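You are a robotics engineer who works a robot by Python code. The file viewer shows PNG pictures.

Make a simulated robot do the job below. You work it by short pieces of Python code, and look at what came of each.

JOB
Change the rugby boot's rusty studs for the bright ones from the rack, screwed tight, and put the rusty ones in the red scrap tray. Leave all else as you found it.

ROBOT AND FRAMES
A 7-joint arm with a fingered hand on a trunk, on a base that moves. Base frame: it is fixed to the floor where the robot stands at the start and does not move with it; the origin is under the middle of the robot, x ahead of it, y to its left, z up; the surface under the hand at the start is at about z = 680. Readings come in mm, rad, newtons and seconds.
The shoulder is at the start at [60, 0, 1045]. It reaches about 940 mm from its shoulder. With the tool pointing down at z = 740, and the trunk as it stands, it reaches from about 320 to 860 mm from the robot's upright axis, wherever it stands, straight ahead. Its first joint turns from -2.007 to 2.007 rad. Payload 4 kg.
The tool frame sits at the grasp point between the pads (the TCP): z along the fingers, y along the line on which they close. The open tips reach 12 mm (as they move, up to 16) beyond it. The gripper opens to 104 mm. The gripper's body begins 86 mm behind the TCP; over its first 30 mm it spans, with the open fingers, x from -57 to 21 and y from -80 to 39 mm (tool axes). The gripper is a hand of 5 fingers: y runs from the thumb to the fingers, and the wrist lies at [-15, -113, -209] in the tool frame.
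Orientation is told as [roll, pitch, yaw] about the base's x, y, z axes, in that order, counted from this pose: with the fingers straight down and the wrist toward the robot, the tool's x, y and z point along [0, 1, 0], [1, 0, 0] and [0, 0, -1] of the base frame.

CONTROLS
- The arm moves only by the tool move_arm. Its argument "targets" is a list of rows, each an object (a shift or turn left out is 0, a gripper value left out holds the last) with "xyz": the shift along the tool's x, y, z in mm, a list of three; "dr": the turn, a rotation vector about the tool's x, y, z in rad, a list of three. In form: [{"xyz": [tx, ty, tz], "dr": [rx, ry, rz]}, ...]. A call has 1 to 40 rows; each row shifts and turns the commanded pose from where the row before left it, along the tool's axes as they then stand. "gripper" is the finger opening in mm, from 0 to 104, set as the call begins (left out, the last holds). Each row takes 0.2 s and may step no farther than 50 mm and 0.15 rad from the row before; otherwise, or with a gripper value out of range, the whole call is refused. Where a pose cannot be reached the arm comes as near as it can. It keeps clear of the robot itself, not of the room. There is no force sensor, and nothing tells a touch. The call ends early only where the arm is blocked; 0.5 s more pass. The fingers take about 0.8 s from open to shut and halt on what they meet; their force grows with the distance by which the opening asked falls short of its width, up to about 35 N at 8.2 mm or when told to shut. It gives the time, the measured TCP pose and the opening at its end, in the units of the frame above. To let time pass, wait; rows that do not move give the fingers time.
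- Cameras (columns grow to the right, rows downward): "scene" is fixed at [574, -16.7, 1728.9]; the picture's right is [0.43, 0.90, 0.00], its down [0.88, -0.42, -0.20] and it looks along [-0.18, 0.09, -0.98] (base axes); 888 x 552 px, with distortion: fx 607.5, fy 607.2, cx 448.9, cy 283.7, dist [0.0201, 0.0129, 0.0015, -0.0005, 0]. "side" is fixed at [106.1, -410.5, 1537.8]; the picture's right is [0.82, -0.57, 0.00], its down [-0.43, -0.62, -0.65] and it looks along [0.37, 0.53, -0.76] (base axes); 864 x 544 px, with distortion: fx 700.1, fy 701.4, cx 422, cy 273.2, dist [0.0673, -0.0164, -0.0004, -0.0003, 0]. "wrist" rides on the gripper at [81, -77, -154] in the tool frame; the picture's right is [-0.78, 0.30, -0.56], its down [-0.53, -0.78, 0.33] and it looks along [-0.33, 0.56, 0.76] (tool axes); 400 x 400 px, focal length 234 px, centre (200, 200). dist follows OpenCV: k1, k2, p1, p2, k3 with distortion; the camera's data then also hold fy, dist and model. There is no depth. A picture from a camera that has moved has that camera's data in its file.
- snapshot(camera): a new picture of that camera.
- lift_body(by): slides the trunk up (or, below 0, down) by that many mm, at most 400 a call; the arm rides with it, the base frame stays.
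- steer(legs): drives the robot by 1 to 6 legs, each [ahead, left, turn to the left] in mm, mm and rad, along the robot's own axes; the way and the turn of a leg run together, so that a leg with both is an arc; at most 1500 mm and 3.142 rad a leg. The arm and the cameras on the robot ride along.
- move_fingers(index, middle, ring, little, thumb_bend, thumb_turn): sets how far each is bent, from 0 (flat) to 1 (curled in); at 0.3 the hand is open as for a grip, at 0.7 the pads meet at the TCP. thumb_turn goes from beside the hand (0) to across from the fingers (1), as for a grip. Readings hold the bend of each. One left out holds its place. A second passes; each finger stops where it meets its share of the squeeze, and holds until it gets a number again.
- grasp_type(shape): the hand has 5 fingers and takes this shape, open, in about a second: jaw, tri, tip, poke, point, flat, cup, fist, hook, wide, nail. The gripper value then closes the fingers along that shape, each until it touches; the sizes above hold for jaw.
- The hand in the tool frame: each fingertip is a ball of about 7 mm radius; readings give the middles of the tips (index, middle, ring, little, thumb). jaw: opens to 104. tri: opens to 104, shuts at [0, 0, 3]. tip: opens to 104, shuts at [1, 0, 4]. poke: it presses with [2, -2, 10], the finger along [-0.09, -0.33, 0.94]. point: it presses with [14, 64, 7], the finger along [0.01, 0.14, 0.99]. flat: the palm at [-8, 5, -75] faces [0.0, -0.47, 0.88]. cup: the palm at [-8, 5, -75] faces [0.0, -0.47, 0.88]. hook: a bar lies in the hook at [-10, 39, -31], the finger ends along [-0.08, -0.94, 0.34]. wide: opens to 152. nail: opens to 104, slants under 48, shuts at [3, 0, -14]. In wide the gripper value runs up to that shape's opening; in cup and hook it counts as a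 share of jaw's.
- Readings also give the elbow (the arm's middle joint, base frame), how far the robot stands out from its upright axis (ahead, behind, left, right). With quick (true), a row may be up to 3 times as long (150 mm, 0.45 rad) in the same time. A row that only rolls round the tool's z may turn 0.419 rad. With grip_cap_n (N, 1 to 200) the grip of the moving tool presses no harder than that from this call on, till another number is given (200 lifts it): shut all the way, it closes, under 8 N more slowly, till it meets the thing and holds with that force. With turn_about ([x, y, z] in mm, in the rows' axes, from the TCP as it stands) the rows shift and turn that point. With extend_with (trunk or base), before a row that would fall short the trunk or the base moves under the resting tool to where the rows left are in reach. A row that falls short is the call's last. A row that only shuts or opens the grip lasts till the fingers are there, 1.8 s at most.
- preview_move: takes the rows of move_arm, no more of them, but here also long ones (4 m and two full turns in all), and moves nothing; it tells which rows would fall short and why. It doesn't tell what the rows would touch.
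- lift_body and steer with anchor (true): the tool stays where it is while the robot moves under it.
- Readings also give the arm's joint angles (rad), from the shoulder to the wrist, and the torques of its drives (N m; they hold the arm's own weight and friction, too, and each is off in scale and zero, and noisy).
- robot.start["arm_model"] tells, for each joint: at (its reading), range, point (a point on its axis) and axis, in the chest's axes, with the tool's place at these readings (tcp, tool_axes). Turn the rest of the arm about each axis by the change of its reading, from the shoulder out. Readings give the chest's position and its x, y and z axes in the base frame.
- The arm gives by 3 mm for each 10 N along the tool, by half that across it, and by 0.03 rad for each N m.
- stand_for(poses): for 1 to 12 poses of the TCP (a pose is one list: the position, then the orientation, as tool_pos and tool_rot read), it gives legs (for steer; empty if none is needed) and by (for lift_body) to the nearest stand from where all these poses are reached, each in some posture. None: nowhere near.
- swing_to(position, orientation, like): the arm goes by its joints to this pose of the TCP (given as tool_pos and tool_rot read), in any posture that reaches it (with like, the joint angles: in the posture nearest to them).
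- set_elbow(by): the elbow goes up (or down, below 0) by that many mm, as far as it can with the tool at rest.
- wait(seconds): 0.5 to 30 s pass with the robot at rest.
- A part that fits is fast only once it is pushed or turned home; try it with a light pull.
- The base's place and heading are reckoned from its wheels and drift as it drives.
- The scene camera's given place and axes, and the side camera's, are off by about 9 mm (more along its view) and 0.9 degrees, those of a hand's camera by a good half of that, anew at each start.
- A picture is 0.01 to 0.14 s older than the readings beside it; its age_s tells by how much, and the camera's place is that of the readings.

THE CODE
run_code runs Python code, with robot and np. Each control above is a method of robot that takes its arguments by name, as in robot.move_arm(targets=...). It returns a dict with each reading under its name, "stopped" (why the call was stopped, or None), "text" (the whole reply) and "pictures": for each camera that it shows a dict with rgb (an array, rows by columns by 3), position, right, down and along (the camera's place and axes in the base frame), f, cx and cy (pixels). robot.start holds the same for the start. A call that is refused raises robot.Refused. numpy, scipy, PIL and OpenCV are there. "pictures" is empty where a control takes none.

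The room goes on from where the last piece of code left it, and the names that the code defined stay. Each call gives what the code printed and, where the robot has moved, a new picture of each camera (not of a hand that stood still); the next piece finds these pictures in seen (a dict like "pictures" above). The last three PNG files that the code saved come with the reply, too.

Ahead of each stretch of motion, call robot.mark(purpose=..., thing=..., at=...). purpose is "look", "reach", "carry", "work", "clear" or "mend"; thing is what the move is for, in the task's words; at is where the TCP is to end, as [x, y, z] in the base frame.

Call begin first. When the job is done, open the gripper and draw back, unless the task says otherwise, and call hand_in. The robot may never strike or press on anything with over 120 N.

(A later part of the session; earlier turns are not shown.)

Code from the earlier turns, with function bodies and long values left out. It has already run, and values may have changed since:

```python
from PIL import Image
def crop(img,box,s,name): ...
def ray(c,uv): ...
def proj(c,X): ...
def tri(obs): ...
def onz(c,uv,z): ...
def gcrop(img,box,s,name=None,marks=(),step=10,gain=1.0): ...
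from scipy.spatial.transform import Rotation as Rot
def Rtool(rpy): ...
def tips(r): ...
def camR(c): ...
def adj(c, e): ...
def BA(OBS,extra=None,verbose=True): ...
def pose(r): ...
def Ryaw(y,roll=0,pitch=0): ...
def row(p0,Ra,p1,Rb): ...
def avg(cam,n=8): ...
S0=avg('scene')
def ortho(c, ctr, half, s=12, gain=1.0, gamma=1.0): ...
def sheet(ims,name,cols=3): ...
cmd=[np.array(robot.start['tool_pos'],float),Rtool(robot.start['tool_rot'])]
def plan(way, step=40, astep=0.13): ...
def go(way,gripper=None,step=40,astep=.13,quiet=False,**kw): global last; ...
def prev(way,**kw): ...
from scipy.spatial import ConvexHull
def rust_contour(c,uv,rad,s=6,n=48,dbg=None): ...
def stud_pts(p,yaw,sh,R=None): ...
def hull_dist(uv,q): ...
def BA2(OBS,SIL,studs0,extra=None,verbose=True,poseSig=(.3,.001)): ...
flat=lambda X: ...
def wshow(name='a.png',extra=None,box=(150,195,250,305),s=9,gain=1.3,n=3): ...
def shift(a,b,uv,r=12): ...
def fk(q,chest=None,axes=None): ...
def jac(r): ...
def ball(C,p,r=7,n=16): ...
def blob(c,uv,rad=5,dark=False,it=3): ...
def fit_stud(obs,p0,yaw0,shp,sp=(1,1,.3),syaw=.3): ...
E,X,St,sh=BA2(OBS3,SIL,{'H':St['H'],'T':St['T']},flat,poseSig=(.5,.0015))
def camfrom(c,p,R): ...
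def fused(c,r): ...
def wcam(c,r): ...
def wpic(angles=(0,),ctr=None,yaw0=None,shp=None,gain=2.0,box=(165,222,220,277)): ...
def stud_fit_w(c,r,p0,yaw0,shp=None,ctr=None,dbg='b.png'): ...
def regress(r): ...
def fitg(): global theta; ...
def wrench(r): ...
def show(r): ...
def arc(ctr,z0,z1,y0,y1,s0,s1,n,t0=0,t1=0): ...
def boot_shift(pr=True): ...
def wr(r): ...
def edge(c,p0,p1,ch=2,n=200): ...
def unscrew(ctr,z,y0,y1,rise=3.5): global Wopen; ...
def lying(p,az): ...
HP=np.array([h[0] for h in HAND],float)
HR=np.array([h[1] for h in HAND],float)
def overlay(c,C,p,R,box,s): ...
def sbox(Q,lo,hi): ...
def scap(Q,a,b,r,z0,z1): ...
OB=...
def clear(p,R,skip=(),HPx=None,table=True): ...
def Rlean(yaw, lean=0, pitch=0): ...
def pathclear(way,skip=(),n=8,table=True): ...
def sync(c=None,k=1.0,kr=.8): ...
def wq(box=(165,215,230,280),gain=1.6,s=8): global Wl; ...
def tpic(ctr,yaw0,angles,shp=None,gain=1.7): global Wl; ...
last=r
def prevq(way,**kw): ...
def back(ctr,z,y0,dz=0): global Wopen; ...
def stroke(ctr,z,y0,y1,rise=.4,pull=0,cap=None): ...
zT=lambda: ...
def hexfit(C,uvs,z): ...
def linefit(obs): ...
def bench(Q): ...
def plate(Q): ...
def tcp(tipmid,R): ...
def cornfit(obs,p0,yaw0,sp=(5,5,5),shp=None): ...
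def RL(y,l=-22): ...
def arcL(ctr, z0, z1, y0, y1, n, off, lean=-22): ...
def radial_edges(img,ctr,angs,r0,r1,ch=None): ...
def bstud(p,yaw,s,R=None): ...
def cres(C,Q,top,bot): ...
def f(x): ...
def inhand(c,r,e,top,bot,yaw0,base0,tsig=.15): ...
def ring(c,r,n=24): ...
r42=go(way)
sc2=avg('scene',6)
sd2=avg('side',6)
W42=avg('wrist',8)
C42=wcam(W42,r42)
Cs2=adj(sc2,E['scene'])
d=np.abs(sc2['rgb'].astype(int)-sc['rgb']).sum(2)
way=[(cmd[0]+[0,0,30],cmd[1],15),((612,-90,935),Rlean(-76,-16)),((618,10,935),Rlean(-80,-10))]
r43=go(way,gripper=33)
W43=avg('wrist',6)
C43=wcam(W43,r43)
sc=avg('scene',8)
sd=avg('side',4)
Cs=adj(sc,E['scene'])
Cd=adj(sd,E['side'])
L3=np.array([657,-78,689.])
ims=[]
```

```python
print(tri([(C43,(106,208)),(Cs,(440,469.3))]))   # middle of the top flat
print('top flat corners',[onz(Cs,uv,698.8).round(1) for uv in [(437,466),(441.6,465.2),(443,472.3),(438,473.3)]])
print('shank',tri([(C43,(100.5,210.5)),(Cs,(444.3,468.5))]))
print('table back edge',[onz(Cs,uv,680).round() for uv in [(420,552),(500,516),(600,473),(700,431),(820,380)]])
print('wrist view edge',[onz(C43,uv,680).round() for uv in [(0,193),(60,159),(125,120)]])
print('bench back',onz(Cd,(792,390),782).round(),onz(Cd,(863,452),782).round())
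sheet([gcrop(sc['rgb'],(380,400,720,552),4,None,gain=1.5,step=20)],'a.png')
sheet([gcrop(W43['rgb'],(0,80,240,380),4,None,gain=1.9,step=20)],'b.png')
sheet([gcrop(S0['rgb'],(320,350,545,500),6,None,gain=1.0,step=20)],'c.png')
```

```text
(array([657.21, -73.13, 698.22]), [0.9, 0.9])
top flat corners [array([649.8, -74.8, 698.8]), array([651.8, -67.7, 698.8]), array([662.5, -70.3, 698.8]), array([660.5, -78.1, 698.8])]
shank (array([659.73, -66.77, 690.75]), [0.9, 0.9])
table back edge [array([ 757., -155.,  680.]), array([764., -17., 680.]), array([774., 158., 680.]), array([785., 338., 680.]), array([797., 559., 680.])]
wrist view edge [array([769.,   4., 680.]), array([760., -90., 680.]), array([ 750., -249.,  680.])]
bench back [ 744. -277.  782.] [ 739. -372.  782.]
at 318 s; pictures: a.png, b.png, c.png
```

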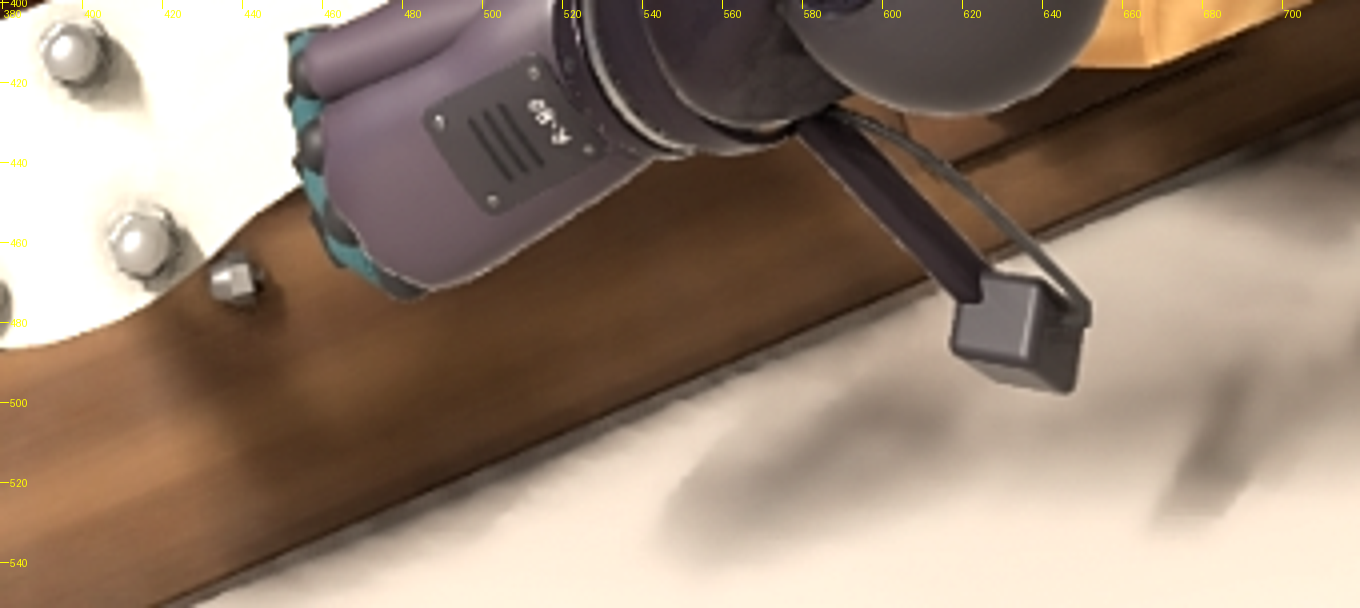

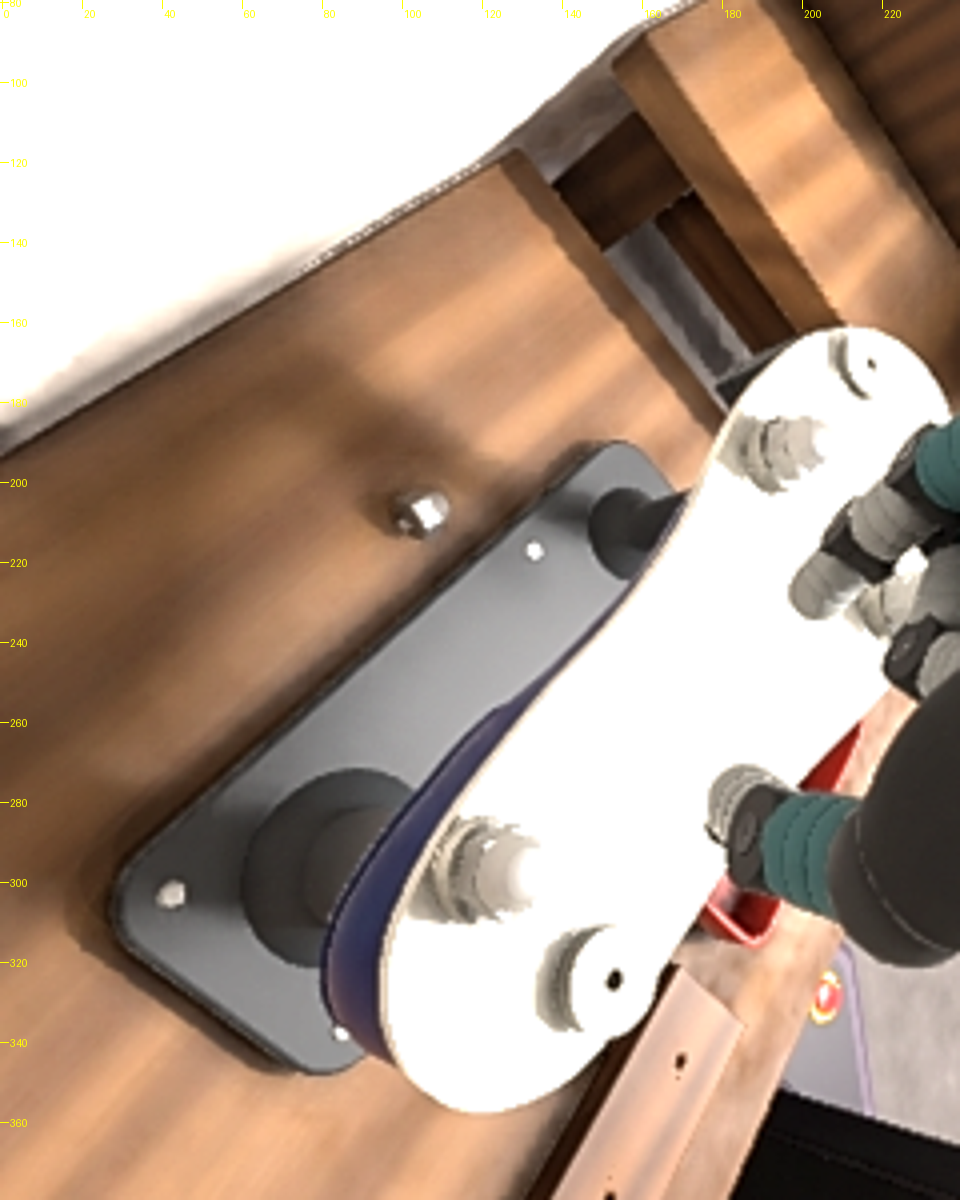

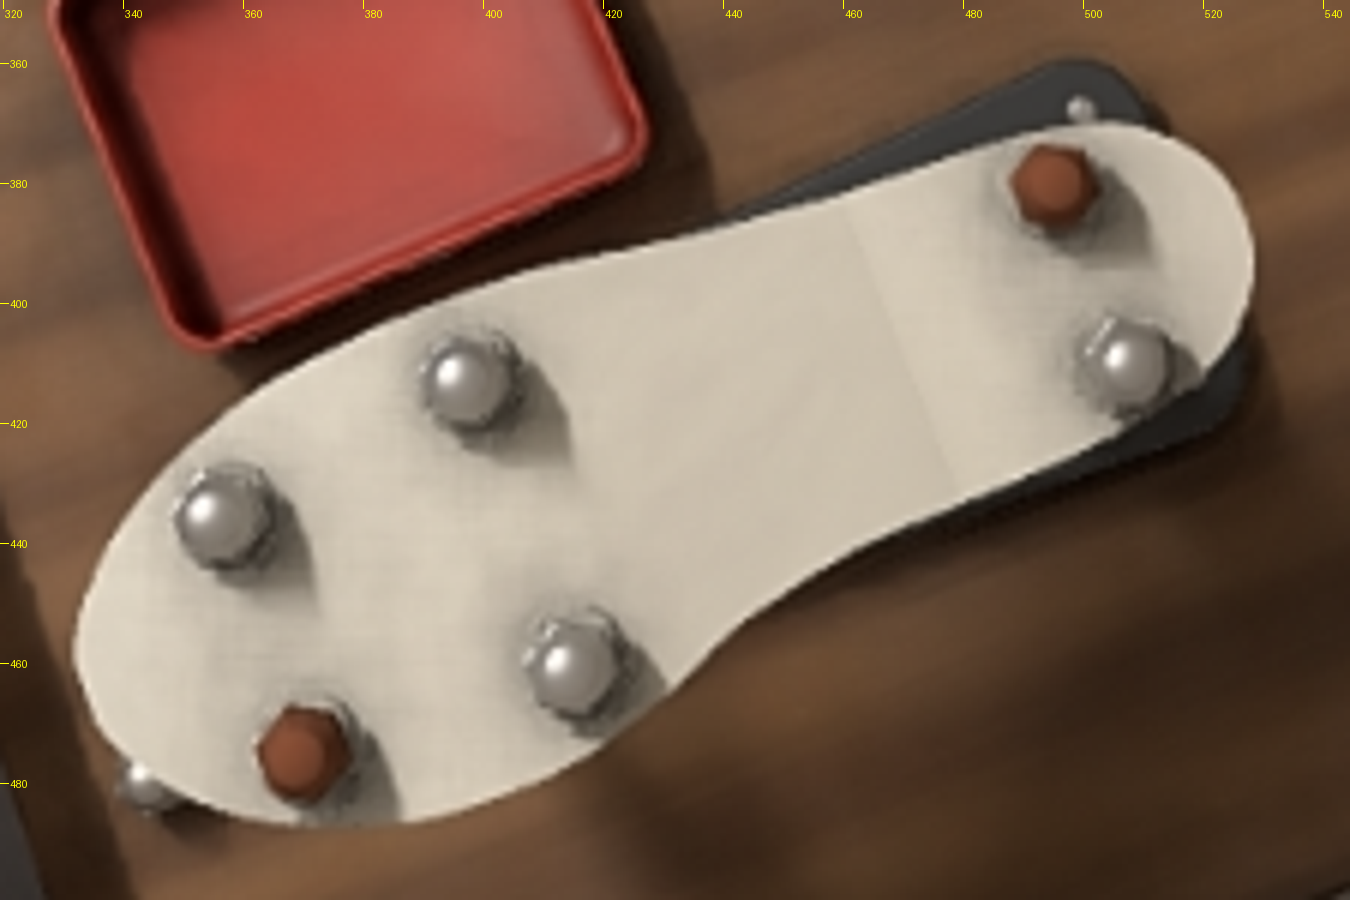

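```python
C0=adj(S0,E['scene'])
px=[(332,458),(335,444),(345,428),(360,415),(380,404),(400,396),(420,391),(440,387),(460,383),(480,376),(500,370.5),(512,371),(523,378),(528.5,392),(526,404),(517,416),(500,424),(480,432),(460,443),(445,452),(430,465),(418,475),(400,483),(385,486.5),(365,486),(348,482),(336,472)]
poly=np.array([onz(C0,uv,np.interp(uv[0],[430,465],[868,851]))[:2] for uv in px]);print(poly.round().tolist())
def sdpoly(P2,poly):
    a=poly;b=np.roll(poly,-1,0);ab=b-a;ap=P2[:,None]-a
    t=np.clip((ap*ab).sum(2)/(ab*ab).sum(1),0,1);d=np.linalg.norm(ap-t[...,None]*ab,axis=2).min(1)
    c=((a[:,1]>P2[:,None,1])!=(b[:,1]>P2[:,None,1]))&(P2[:,None,0]<a[:,0]+ab[:,0]*(P2[:,None,1]-a[:,1])/(ab[:,1]+1e-9))
    return np.where(c.sum(1)%2,-d,d)
def boot(Q):
    d2=sdpoly(Q[:,:2],poly);top=np.interp(Q[:,1],[-60,-10],[869,852]);bot=np.interp(Q[:,1],[-190,-130,-40,-10],[845,825,785,760])
    dz=np.maximum(Q[:,2]-top,bot-Q[:,2]);return np.hypot(np.maximum(d2,0),np.maximum(dz,0))+np.minimum(np.maximum(d2,dz),0)
OB.pop('heel',None);OB.pop('toe',None);OB['boot']=boot
OB['wall']=lambda Q:(768+.06*Q[:,1]-Q[:,0])*.998
print([onz(C43,uv,690).round() for uv in [(140,196),(90,241),(35,293),(28,310),(75,348)]])
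def plate(Q):
    c,s_=np.cos(-.06),np.sin(-.06);d=Q[:,:2]-[586,-41];x=d[:,0]*c+d[:,1]*s_;y=-d[:,0]*s_+d[:,1]*c
    d2=np.hypot(np.maximum(np.abs(x)-31,0),np.maximum(np.abs(y)-122,0))-17;dz=Q[:,2]-691
    return np.hypot(np.maximum(d2,0),np.maximum(dz,0))+np.minimum(np.maximum(d2,dz),0)
OB['plate']=plate
HR[21]=42;HR[20]=35
L3=np.array([657.2,-73.,689.5])
res=[]
for yaw in range(-180,180,10):
    for lean in range(-60,61,10):
        for pitch in (-20,-10,0,10,20,30,40):
            R=Rlean(yaw,lean,pitch);c=clear(tcp(L3,R),R,skip=('red','tree2','tall','tallfoot','knob','rack','shoe'))
            res.append((c[0][1][0],yaw,lean,pitch,c))
res.sort(key=lambda t:-t[0])
for x in res[:25]: print(x)
print()
for x in [x for x in res if x[3]==0][:15]: print(x)
```

```text
[[567.0, -187.0], [552.0, -176.0], [539.0, -156.0], [532.0, -131.0], [530.0, -101.0], [532.0, -72.0], [537.0, -45.0], [544.0, -18.0], [551.0, 9.0], [554.0, 39.0], [559.0, 67.0], [567.0, 82.0], [582.0, 92.0], [602.0, 90.0], [615.0, 79.0], [625.0, 61.0], [624.0, 35.0], [622.0, 6.0], [623.0, -25.0], [625.0, -49.0], [631.0, -73.0], [635.0, -93.0], [634.0, -119.0], [630.0, -138.0], [618.0, -162.0], [604.0, -180.0], [585.0, -189.0]]
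[array([ 626., -142.,  690.]), array([639., -19., 690.]), array([647.,  75., 690.]), array([639.,  93., 690.]), array([557., 101., 690.])]
(11.9, 90, 0, 20, [('boot', (11.9, 27)), ('plate', (16.2, 0)), ('bar', (24.5, 17))])
(11.8, 100, -10, 20, [('plate', (11.8, 0)), ('bar', (21.7, 17)), ('bench', (23.5, 27))])
(11.1, 90, -10, 20, [('bar', (11.1, 17)), ('plate', (14.9, 0)), ('boot', (26.7, 16))])
(10.5, 100, -20, 20, [('plate', (10.5, 0)), ('bar', (11.5, 17)), ('bench', (13.7, 27))])
(8.6, 100, 0, 20, [('wall', (8.6, 21)), ('plate', (13.0, 0)), ('boot', (22.1, 27))])
(8.2, 110, -10, 10, [('plate', (8.2, 0)), ('boot', (12.8, 27)), ('bar', (21.2, 17))])
(8.1, 100, -30, 20, [('post2', (8.1, 18)), ('plate', (8.9, 1)), ('bench', (10.3, 27))])
(7.6, 80, 0, 20, [('boot', (7.6, 27)), ('plate', (11.3, 23)), ('bar', (13.6, 17))])
(5.9, 110, -20, 10, [('bar', (5.9, 17)), ('plate', (6.7, 1)), ('boot', (15.1, 16))])
(5.7, 110, -10, 20, [('wall', (5.7, 21)), ('plate', (8.9, 0)), ('bench', (15.1, 27))])
(5.3, 90, 10, 20, [('boot', (5.3, 27)), ('wall', (11.3, 21)), ('plate', (16.6, 22))])
(5.1, 90, -20, 20, [('bar', (5.1, 17)), ('post2', (13.4, 18)), ('plate', (13.6, 23))])
(5.0, -60, -40, 10, [('plate', (5.0, 22)), ('wall', (11.1, 27)), ('boot', (15.7, 19))])
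(5.0, -40, -20, -20, [('plate', (5.0, 22)), ('table', (11.4, 2)), ('boot', (11.6, 15))])
(4.7, 120, -20, 10, [('plate', (4.7, 0)), ('bar', (16.5, 17)), ('bench', (16.6, 27))])
(4.1, -60, -50, 10, [('wall', (4.1, 27)), ('plate', (4.6, 22)), ('table', (19.2, 2))])
(3.9, -50, -50, 0, [('plate', (3.9, 22)), ('wall', (9.1, 27)), ('table', (14.8, 2))])
(3.9, -50, -40, 0, [('plate', (3.9, 22)), ('wall', (16.7, 27)), ('boot', (17.5, 20))])
(3.9, 100, -10, 10, [('boot', (3.9, 27)), ('bar', (7.4, 19)), ('plate', (11.2, 1))])
(3.8, 80, -10, 20, [('bar', (3.8, 17)), ('plate', (9.6, 23)), ('post2', (12.5, 26))])
(3.6, -40, -60, -10, [('plate', (3.6, 22)), ('table', (5.7, 2)), ('wall', (9.0, 27))])
(3.5, -30, -50, -20, [('plate', (3.5, 22)), ('table', (4.2, 2)), ('wall', (15.1, 27))])
(3.4, -40, -50, -10, [('plate', (3.4, 22)), ('table', (9.7, 2)), ('wall', (12.6, 27))])
(3.4, -30, -40, -20, [('plate', (3.4, 22)), ('table', (6.9, 2)), ('wall', (20.8, 27))])
(3.3, -30, -30, -20, [('plate', (3.3, 22)), ('table', (9.3, 2)), ('boot', (19.9, 25))])

(3.9, -50, -50, 0, [('plate', (3.9, 22)), ('wall', (9.1, 27)), ('table', (14.8, 2))])
(3.9, -50, -40, 0, [('plate', (3.9, 22)), ('wall', (16.7, 27)), ('boot', (17.5, 20))])
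(2.1, 130, -10, 0, [('plate', (2.1, 1)), ('wall', (3.1, 21)), ('boot', (13.3, 16))])
(1.6, -40, -50, 0, [('plate', (1.6, 22)), ('boot', (10.6, 19)), ('post1', (13.7, 19))])
(0.9, 130, -20, 0, [('plate', (0.9, 1)), ('boot', (7.8, 16)), ('bar', (10.3, 17))])
(0.3, 140, -20, 0, [('plate', (0.3, 0)), ('wall', (8.9, 21)), ('boot', (10.1, 16))])
(0.1, -50, -60, 0, [('table', (0.1, 27)), ('plate', (3.9, 22)), ('wall', (5.5, 27))])
(0.1, -40, -60, 0, [('table', (0.1, 27)), ('plate', (1.6, 22)), ('boot', (21.9, 19))])
(-0.4, -60, -30, 0, [('wall', (-0.4, 27)), ('plate', (6.6, 22)), ('boot', (14.8, 15))])
(-0.6, 140, -30, 0, [('plate', (-0.6, 1)), ('bench', (2.2, 27)), ('bar', (8.5, 17))])
(-1.2, 130, -30, 0, [('bar', (-1.2, 17)), ('plate', (-0.6, 1)), ('bench', (8.7, 27))])
(-1.3, 120, -20, 0, [('bar', (-1.3, 19)), ('plate', (1.0, 1)), ('boot', (4.5, 17))])
(-1.4, 50, 40, 0, [('boot', (-1.4, 27)), ('bar', (-1.2, 27)), ('table', (4.6, 7))])
(-1.5, 150, -30, 0, [('plate', (-1.5, 0)), ('bench', (0.6, 27)), ('wall', (5.3, 21))])
(-1.7, -160, 30, 0, [('plate', (-1.7, 0)), ('boot', (2.8, 16)), ('post1', (7.5, 10))])
at 318 s; pictures: none, as the robot has not moved
```

```python
def Rp(phi,tau,lam): return Ryaw(np.radians(phi))@Rot.from_rotvec([np.radians(tau),0,0]).as_matrix()@Rot.from_rotvec([0,np.radians(lam),0]).as_matrix()
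# pose of the lying stud from the scene and wrist pictures
def lyingR(hd,roll=0):
    a=np.array([np.cos(hd),np.sin(hd),0]);z=-a;x=np.array([0,0,1.]);y=np.cross(z,x)
    return np.c_[x,y,z]@Rot.from_rotvec([0,0,roll]).as_matrix()
ax=np.array([np.cos(np.radians(76)),np.sin(np.radians(76)),0])
hexc=np.array([656.3,-72.7,689.7]);RS=lyingR(np.radians(76))
Q=bstud(hexc+3.7*ax,0,(18.37,7.4,6.7,13.8,2.3),RS)
ims=[]
for C in (C43,Cs):
    uv=proj(C,Q);u,v=proj(C,hexc)[0].astype(int);ims.append(gcrop(C['rgb'],(u-14,v-14,u+14,v+14),24,None,np.vstack([uv[:12],uv[ConvexHull(uv).vertices]]),gain=1.8))
sheet(ims,'a.png')
res=[]
for phi in (-14,-18,-22,-26,-30,-35):
    for tau in (8,13,18):
        for lam in range(-60,-10,3):
            R=Rp(phi,tau,lam);tm=hexc+[1.5,-.4,3];c=clear(tcp(tm,R),R,skip=('red','tree2','tall','tallfoot','knob','rack','shoe','plate'))
            res.append((c[0][1][0],phi,tau,lam,c,clear(tcp(tm,R),R)[0]))
res.sort(key=lambda t:-t[0])
for phi in (-14,-18,-22,-26,-30,-35):
    for tau in (8,13,18): print([x for x in res if x[1]==phi and x[2]==tau][0])
```

```text
(-29.3, -14, 8, -60, [('boot', (-29.3, 19)), ('post1', (-21.6, 19)), ('table', (6.9, 2))], ('boot', (-29.3, 19)))
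(-20.9, -14, 13, -60, [('boot', (-20.9, 19)), ('post1', (-13.3, 19)), ('table', (3.1, 2))], ('boot', (-20.9, 19)))
(-9.9, -14, 18, -30, [('boot', (-9.9, 19)), ('studs', (-4.5, 21)), ('table', (12.4, 2))], ('boot', (-9.9, 19)))
(-20.0, -18, 8, -60, [('boot', (-20.0, 19)), ('post1', (-15.0, 19)), ('table', (6.9, 2))], ('boot', (-20.0, 19)))
(-11.8, -18, 13, -60, [('boot', (-11.8, 19)), ('post1', (-6.3, 19)), ('table', (3.1, 2))], ('boot', (-11.8, 19)))
(-3.2, -18, 18, -60, [('boot', (-3.2, 19)), ('table', (-0.7, 2)), ('post1', (2.2, 26))], ('boot', (-3.2, 19)))
(-10.6, -22, 8, -60, [('boot', (-10.6, 19)), ('post1', (-6.6, 19)), ('table', (6.9, 2))], ('boot', (-10.6, 19)))
(-2.6, -22, 13, -60, [('boot', (-2.6, 19)), ('post1', (1.6, 19)), ('table', (3.1, 2))], ('boot', (-2.6, 19)))
(2.2, -22, 18, -54, [('table', (2.2, 2)), ('boot', (2.7, 20)), ('studs', (9.0, 20))], ('table', (2.2, 2)))
(-1.1, -26, 8, -60, [('boot', (-1.1, 19)), ('post1', (2.1, 19)), ('table', (6.9, 2))], ('boot', (-1.1, 19)))
(4.6, -26, 13, -57, [('table', (4.6, 2)), ('boot', (5.9, 19)), ('post1', (10.3, 26))], ('plate', (2.1, 22)))
(6.3, -26, 18, -45, [('boot', (6.3, 20)), ('table', (6.4, 2)), ('studs', (7.7, 20))], ('plate', (3.6, 22)))
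(6.9, -30, 8, -60, [('table', (6.9, 2)), ('boot', (8.4, 19)), ('post1', (11.0, 19))], ('plate', (1.5, 22)))
(7.6, -30, 13, -51, [('table', (7.6, 2)), ('boot', (9.8, 20)), ('studs', (15.1, 20))], ('plate', (2.6, 22)))
(9.9, -30, 18, -33, [('studs', (9.9, 21)), ('table', (11.3, 2)), ('boot', (11.9, 19))], ('plate', (4.1, 22)))
(11.4, -35, 8, -51, [('table', (11.4, 2)), ('boot', (13.8, 19)), ('post1', (19.4, 26))], ('plate', (2.3, 22)))
(11.7, -35, 13, -42, [('table', (11.7, 2)), ('boot', (11.8, 20)), ('studs', (13.0, 20))], ('plate', (3.4, 22)))
(12.4, -35, 18, -30, [('table', (12.4, 2)), ('boot', (14.9, 19)), ('studs', (19.3, 21))], ('plate', (4.8, 22)))
at 318 s; pictures: a.png
```

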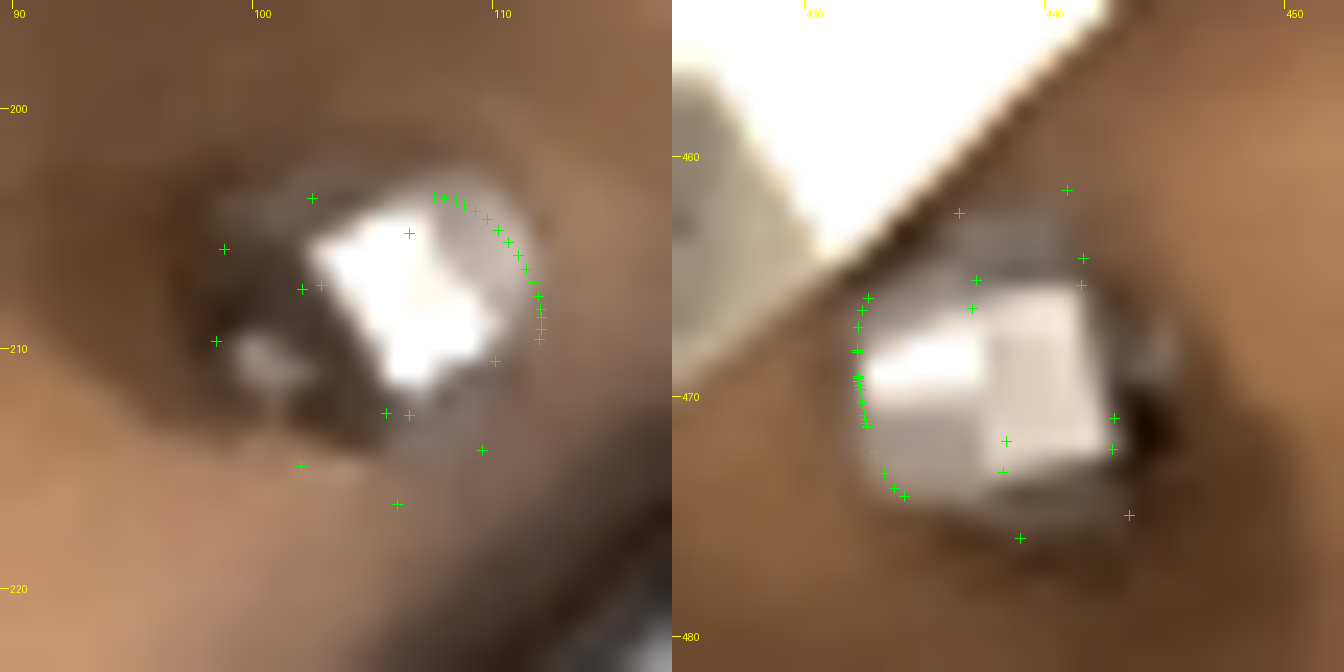

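```python
RA=Rp(-31,15,-40);tmA=hexc+[1.5,-.4,3];gA=tcp(tmA,RA)
print('wrist',gA+RA@HP[21],'cam',gA+RA@HP[27],clear(gA,RA))
for dx in (0,10,20,30,40):
    print(dx,[ (dz,clear(gA+[dx,0,dz],RA)[0][0][:4],clear(gA+[dx,0,dz],RA)[0][1]) for dz in (20,50,90,130,170,210)])
```

```text
wrist [667.31  67.42 888.07] cam [694.72 107.18 787.28] [('plate', (3.4, 22)), ('studs', (5.5, 21)), ('boot', (7.3, 20))]
0 [(20, 'stud', (7.7, 20)), (50, 'boot', (11.1, 24)), (90, 'boot', (7.3, 22)), (130, 'boot', (5.4, 22)), (170, 'boot', (5.4, 22)), (210, 'stud', (19.1, 22))]
10 [(20, 'stud', (17.6, 20)), (50, 'boot', (21.1, 24)), (90, 'boot', (16.3, 22)), (130, 'boot', (15.1, 22)), (170, 'boot', (15.1, 22)), (210, 'stud', (26.1, 22))]
20 [(20, 'wall', (17.7, 4)), (50, 'wall', (17.7, 4)), (90, 'wall', (17.7, 4)), (130, 'wall', (17.7, 4)), (170, 'wall', (17.7, 4)), (210, 'wall', (17.7, 4))]
30 [(20, 'wall', (7.8, 4)), (50, 'wall', (7.8, 4)), (90, 'wall', (7.8, 4)), (130, 'wall', (7.8, 4)), (170, 'wall', (7.8, 4)), (210, 'wall', (7.8, 4))]
40 [(20, 'wall', (-2.2, 4)), (50, 'wall', (-2.2, 4)), (90, 'wall', (-2.2, 4)), (130, 'wall', (-2.2, 4)), (170, 'wall', (-2.2, 4)), (210, 'wall', (-2.2, 4))]
at 318 s; pictures: none, as the robot has not moved
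```

```python
def ikpath(way,r=None,n=6):
    r=last if r is None else r
    q=np.array(r['joint angles']);p,R=cmd;out=[]
    for wp in way:
        rv=Rot.from_matrix(R.T@wp[1]).as_rotvec()
        for t in np.linspace(0,1,n+1)[1:]:
            pt=p+(np.array(wp[0])-p)*t;Rt=R@Rot.from_rotvec(rv*t).as_matrix()
            for _ in range(12):
                tc,Rc,ps,a,_x=fk(q,r['chest position'],r['chest axes'])
                e=np.r_[(pt-tc)/1000,Rot.from_matrix(Rt@Rc.T).as_rotvec()];J=np.vstack([np.cross(a,(tc-ps)/1000).T,a.T])
                q=q+J.T@np.linalg.solve(J@J.T+1e-5*np.eye(6),e)
        p,R=np.array(wp[0],float),wp[1];out.append((q.copy(),ps[3].copy(),p+R@HP[21]))
    return out
def armclear(el,wr_):
    t=np.linspace(0,1,14)[:,None];Q=wr_+(el-wr_)*t;rad=np.interp(t[:,0],[0,.15,.6,1],[40,36,42,52])
    return sorted([(round(float((fn(Q)-rad).min()),1),k) for k,fn in OB.items()])[:2]
RA=Rp(-33,17,-35);gA=tcp(tmA,RA);print(clear(gA,RA))
wayA=[((655,-25,935),Rp(-52,9,-24)),(gA+[17,8,215],RA),(gA+[16,8,100],RA),(gA+[14,6,45],RA,30),(gA+[4,2,22],RA,15),(gA,RA,8)]
pathclear(wayA);prevq(wayA)
for q,el,w_ in ikpath(wayA): print(q.round(2),el.round(),w_.round(),armclear(el,w_))
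print(last['elbow'])
```

```text
[('plate', (4.2, 22)), ('table', (11.4, 2)), ('studs', (11.8, 21))]
  seg [655 -25 935] (np.float64(1.0), ('wall', (24.9, 27)))
  seg [677. -64. 910.] (np.float64(1.0), ('wall', (19.7, 4)))
  seg [676. -64. 795.] (np.float64(0.12), ('wall', (19.8, 4)))
  seg [674. -66. 740.] (np.float64(0.12), ('wall', (20.9, 4)))
  seg [664. -70. 717.] (np.float64(1.0), ('boot', (19.0, 25)))
  seg [660. -72. 695.] (np.float64(1.0), ('plate', (4.2, 22)))
19 every row is in reach
[-0.64  1.31 -1.44  1.    0.71  1.37  0.44] [ 333.  202. 1134.] [ 661.   83. 1147.] [(71.3, 'wall'), (175.5, 'red')]
[-0.52  1.34 -1.35  0.87  0.67  1.29  0.05] [ 358.  170. 1121.] [ 689.   57. 1115.] [(42.2, 'wall'), (165.6, 'red')]
[-0.52  1.51 -1.29  0.9   0.72  1.15  0.13] [ 364.  175. 1064.] [ 688.   57. 1000.] [(43.2, 'wall'), (95.7, 'studs')]
[-0.51  1.6  -1.26  0.87  0.74  1.09  0.18] [ 367.  170. 1033.] [686.  55. 945.] [(45.1, 'wall'), (45.9, 'studs')]
[-0.52  1.63 -1.25  0.91  0.76  1.04  0.18] [ 364.  175. 1023.] [676.  51. 922.] [(21.8, 'studs'), (44.6, 'boot')]
[-0.52  1.66 -1.23  0.91  0.77  1.01  0.2 ] [ 364.  173. 1011.] [672.  49. 900.] [(2.1, 'studs'), (23.4, 'boot')]
[292.6, 249.1, 1113.3]
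at 318 s; pictures: scene, wrist, side
```

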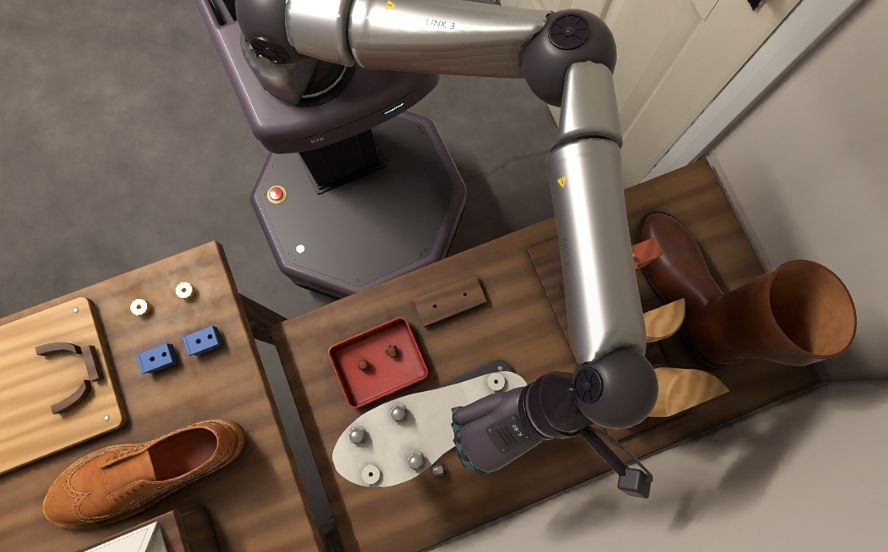

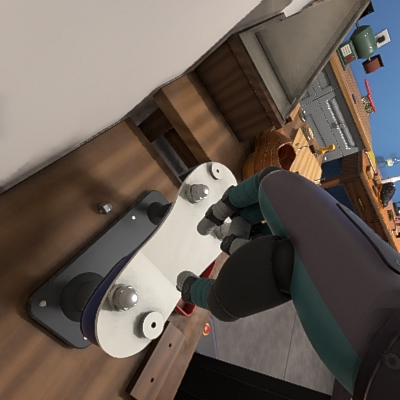

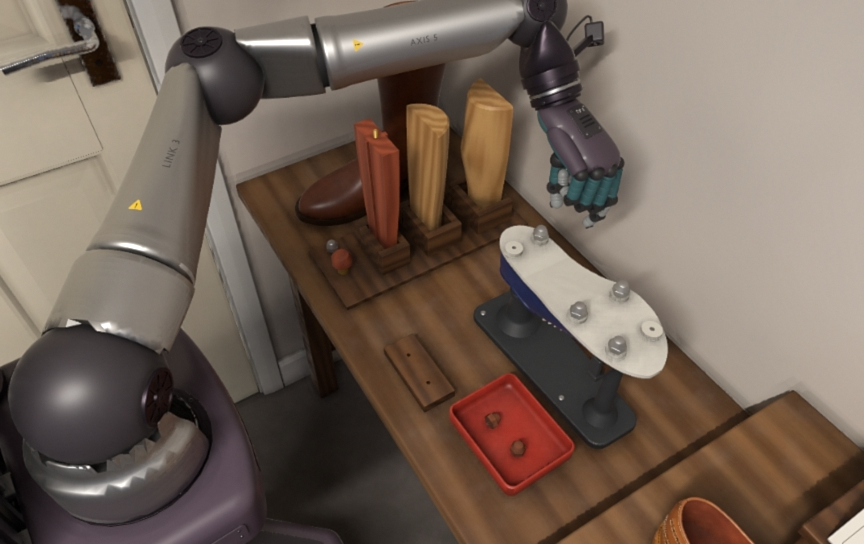

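```python
OB['studs']=lambda Q:np.minimum.reduce([scap(Q,c,c,11,850,z) for c,z in(((612,52),874),((553,-84),891),((556,-145),891),((617,-88),891))])
robot.mark(purpose='mend',thing='pick up the bright stud behind the stand',at=list(gA))
r44=go(wayA[:3]+[(gA+[12,5,38],RA,30)],gripper=25)
print(r44['elbow'],r44['chest position'],armclear(np.array(r44['elbow']),cmd[0]+RA@HP[21]))
for q,el,w_ in ikpath([(gA,RA)]): print(q.round(2),el.round(),w_.round(),armclear(el,w_))
W44=avg('wrist',6);C44=wcam(W44,r44)
uv=proj(C44,Q);u,v=proj(C44,hexc)[0].astype(int)
sheet([gcrop(W44['rgb'],(u-22,v-22,u+22,v+22),16,None,gain=2,step=5),gcrop(W44['rgb'],(u-22,v-22,u+22,v+22),16,None,np.vstack([uv[:12],uv[ConvexHull(uv).vertices]]),gain=2,step=5)],'a.png')
```

```text
t 322.0 pos [673.0, -67.0, 734.4] yaw -33.3 w 25.3 stop None
  meas-cmd(tool) [-0.6   0.51 -1.53] [-4.  -0.6 -4.1] tips [-0.2, 19.9, 4.2] [-0.2, -20.7, 3.1]
   F(tool) [ 1.5  0.3 -0.6]  Tz(up) -0.04 res [ 0.2 -0.1 -0.3  0.   0.1  0.  -0. ] q [-0.503, 1.609, -1.251, 0.873, 0.74, 1.075, 0.192]
[365.3, 169.0, 1034.5] [2.6, 2.7, 1045.8] [(42.8, 'studs'), (47.0, 'wall')]
[-0.52  1.66 -1.23  0.91  0.76  1.01  0.2 ] [ 365.  174. 1014.] [672.  49. 900.] [(5.4, 'studs'), (23.6, 'boot')]
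wrist diff 5.118995833333333
at 322 s; pictures: scene, wrist, side, a.png
```

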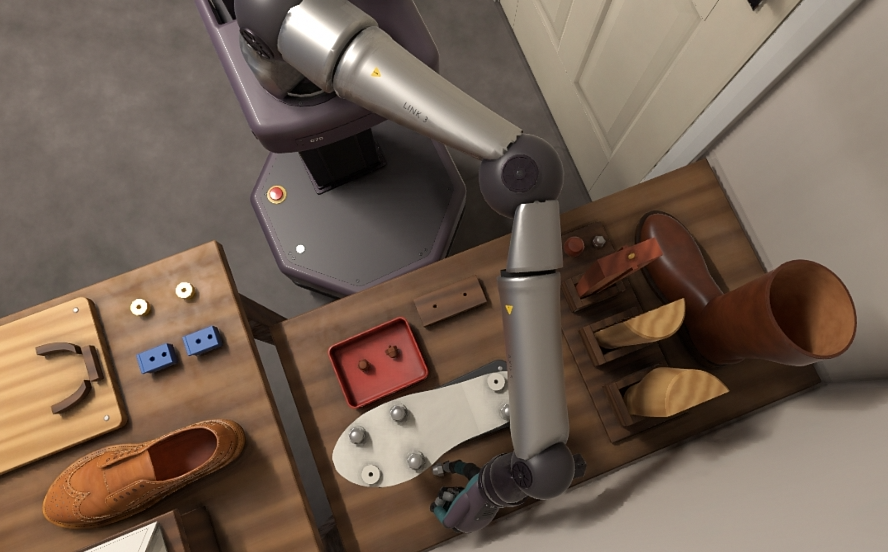

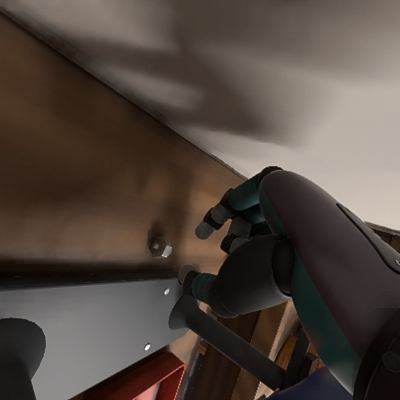

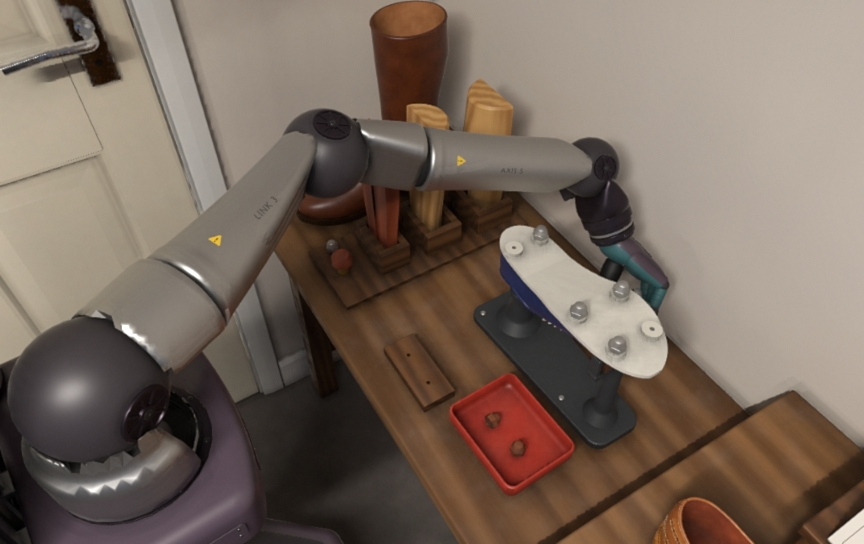

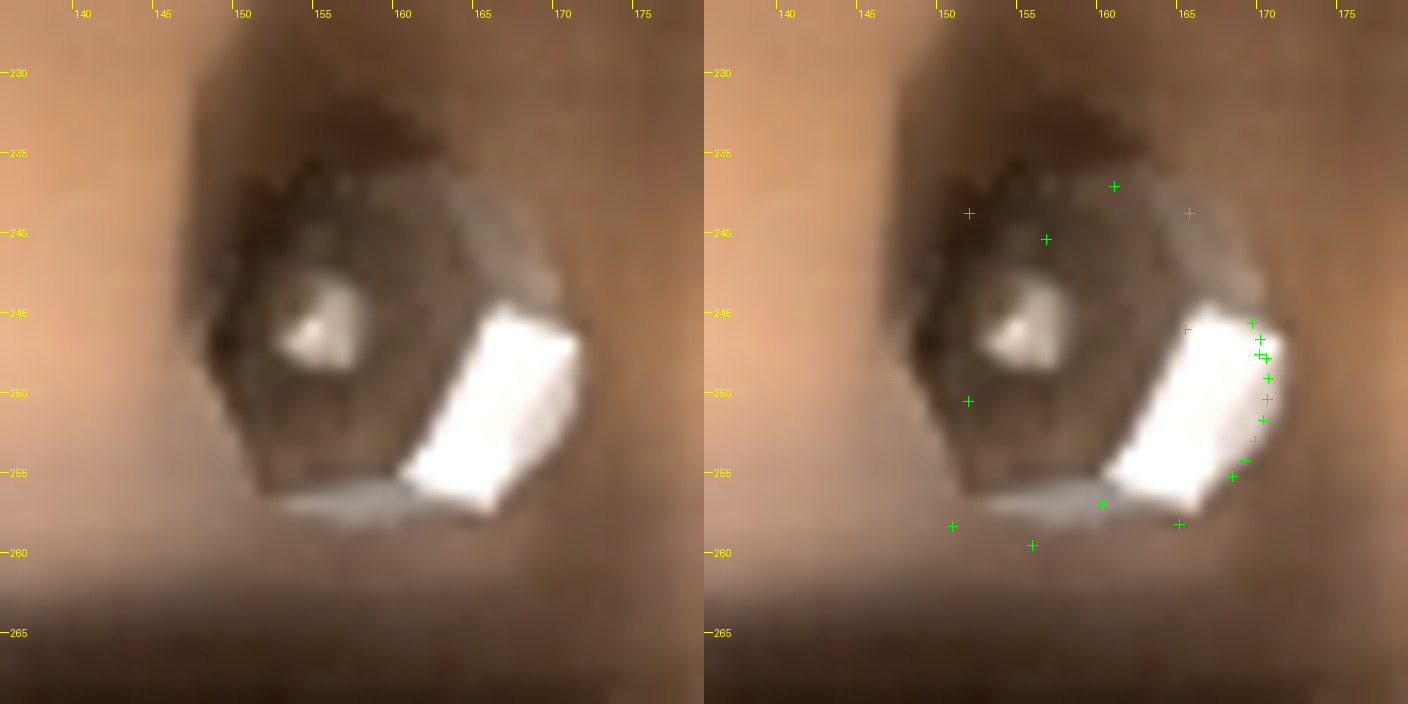

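```python
sync(W44,k=.7,kr=.6)
hexc=np.array([657.3,-72.6,690.0])
nx=np.array([ax[1],-ax[0],0])
tmA=hexc+1.7*nx-.4*ax+[0,0,4.3];gA=tcp(tmA,RA)
way=[(gA+[2,1,17],RA,15),(gA,RA,6)]
r45=go(way,gripper=21.5)
W45=avg('wrist',6);C45=wcam(W45,r45);pf,Rf=fused(W45,r45);T=pf+np.array(r45['fingertips'])@Rf.T;print('tipmid',(T[0]+T[4])/2,tmA,T[0],T[4])
Q=bstud(hexc+3.7*ax,0,(18.37,7.4,6.7,13.8,2.3),RS);uv=proj(C45,Q)
box=(168,218,222,282)
sheet([gcrop(W45['rgb'],box,12,None,gain=2.2),gcrop(W45['rgb'],box,12,None,np.vstack([uv[:12],uv[ConvexHull(uv).vertices],proj(C45,ball(C45,T[0])),proj(C45,ball(C45,T[4]))]),gain=2.2)],'a.png')
```

```text
sync [ 1.17 -0.67  0.53] [-4.   0.8 -3.6]
t 323.6 pos [659.8, -71.7, 697.2] yaw -33.3 w 20.0 stop None
  meas-cmd(tool) [-0.39 -1.37  0.05] [-4.5 -1.5 -4.1] tips [0.5, 16.7, 4.1] [0.2, -19.3, 3.3]
   F(tool) [2.9 0.2 2.9]  Tz(up) -0.00 res [-0.   0.1 -0.5  0.3  0.1 -0.  -0. ] q [-0.52, 1.67, -1.243, 0.909, 0.778, 1.014, 0.201]
wrist diff 0.8695645833333333
tipmid [657.91 -72.16 693.94] [658.85 -73.4  694.3 ] [672.17 -81.62 688.34] [643.65 -62.7  699.54]
at 324 s; pictures: scene, wrist, side, a.png
```

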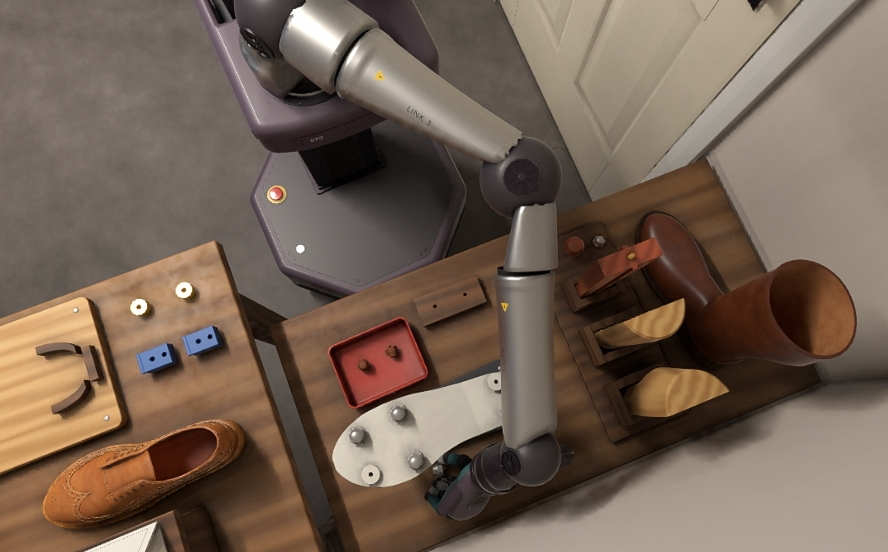

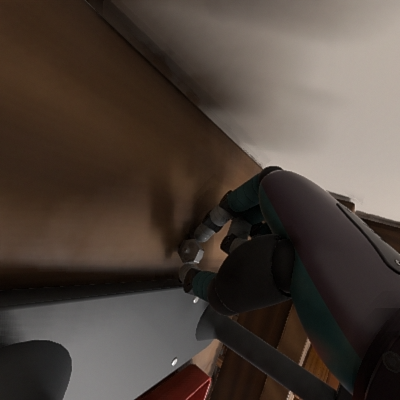

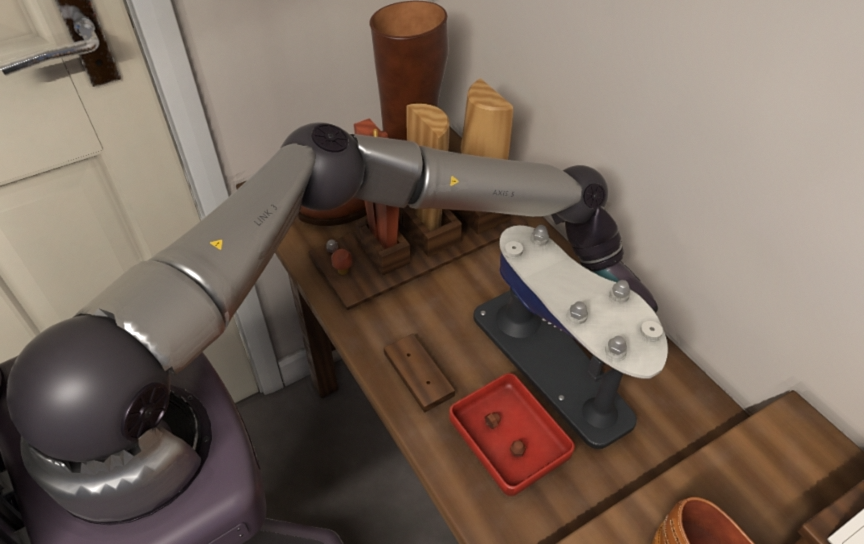

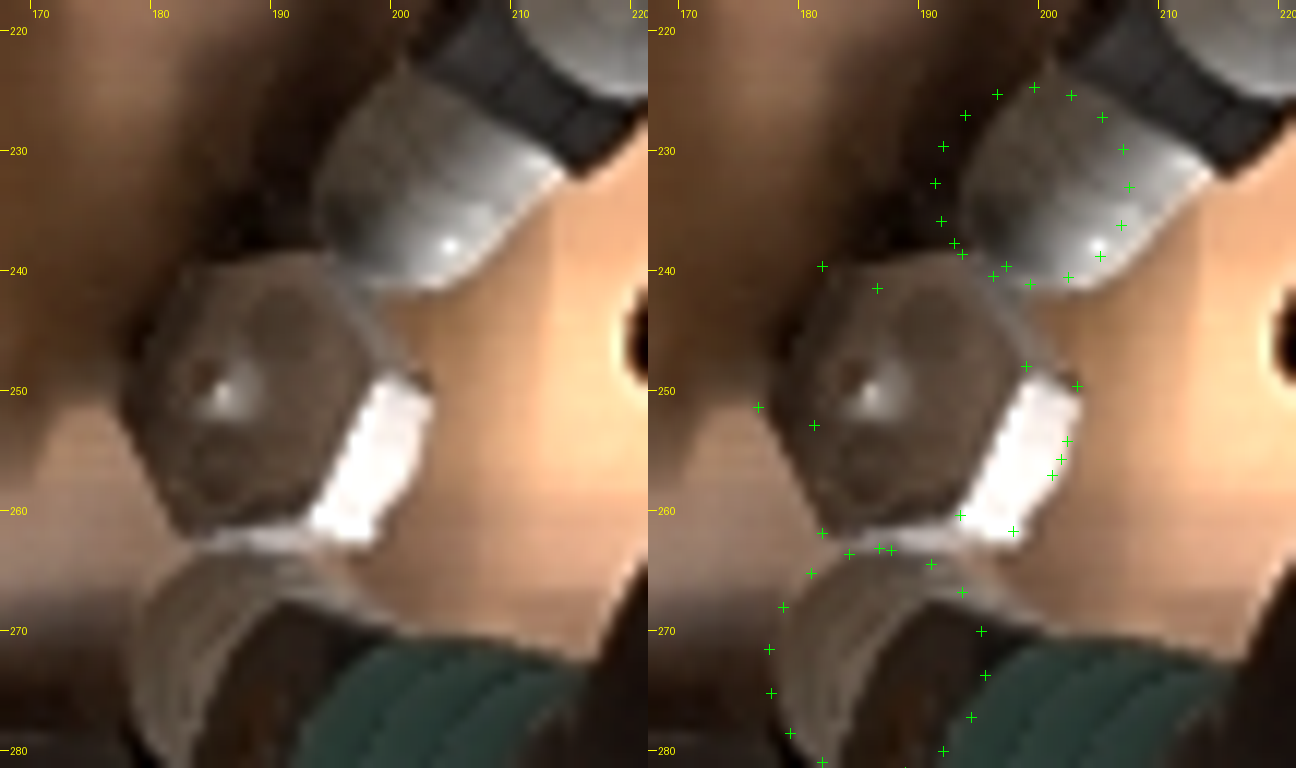

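```python
r46=go([(cmd[0]+[0,0,.5],RA)],gripper=0,grip_cap_n=3)
W46=dict(robot.snapshot(camera='wrist')['pictures']['wrist'])
ft=np.array(r46['fingertips']);print('sep',np.linalg.norm(ft[0]-ft[4]))
ims=[gcrop(W45['rgb'],box,10,None,gain=2.2),gcrop(W46['rgb'],box,10,None,gain=2.2)]
if np.linalg.norm(ft[0]-ft[4])>24:
    r47=go([(cmd[0]+[2,1,16],RA,8)]);W47=avg('wrist',3);ft=np.array(r47['fingertips']);print('sep',np.linalg.norm(ft[0]-ft[4]))
    ims.append(gcrop(W47['rgb'],box,10,None,gain=2.2))
sheet(ims,'a.png')
```

```text
t 324.9 pos [659.8, -71.3, 696.9] yaw -33.3 w 13.7 stop None
  meas-cmd(tool) [ 0.37 -1.35  0.53] [-4.  -0.6 -4.1] tips [-0.1, 13.6, 4.6] [-0.4, -15.1, 3.0]
   F(tool) [ 1.1  0.2 -0.5]  Tz(up) -0.03 res [ 0.9 -0.7 -0.2 -0.2  0.1  0.  -0. ] q [-0.518, 1.669, -1.241, 0.906, 0.777, 1.016, 0.199]
sep 28.746130174338248
t 326.1 pos [662.6, -70.3, 711.5] yaw -33.2 w 6.6 stop None
  meas-cmd(tool) [ 1.38 -0.3   1.22] [-3.2 -1.2 -3.4] tips [0.8, 9.2, 3.8] [-0.4, -10.7, 1.6]
   F(tool) [ 0.2 -0.5 -0.9]  Tz(up) 0.03 res [ 0.6 -0.8 -0.1  0.2  0.1  0.  -0. ] q [-0.525, 1.641, -1.243, 0.923, 0.766, 1.028, 0.185]
wrist diff 3.8793354166666667
sep 20.05716829465216
at 326 s; pictures: scene, wrist, side, a.png
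```

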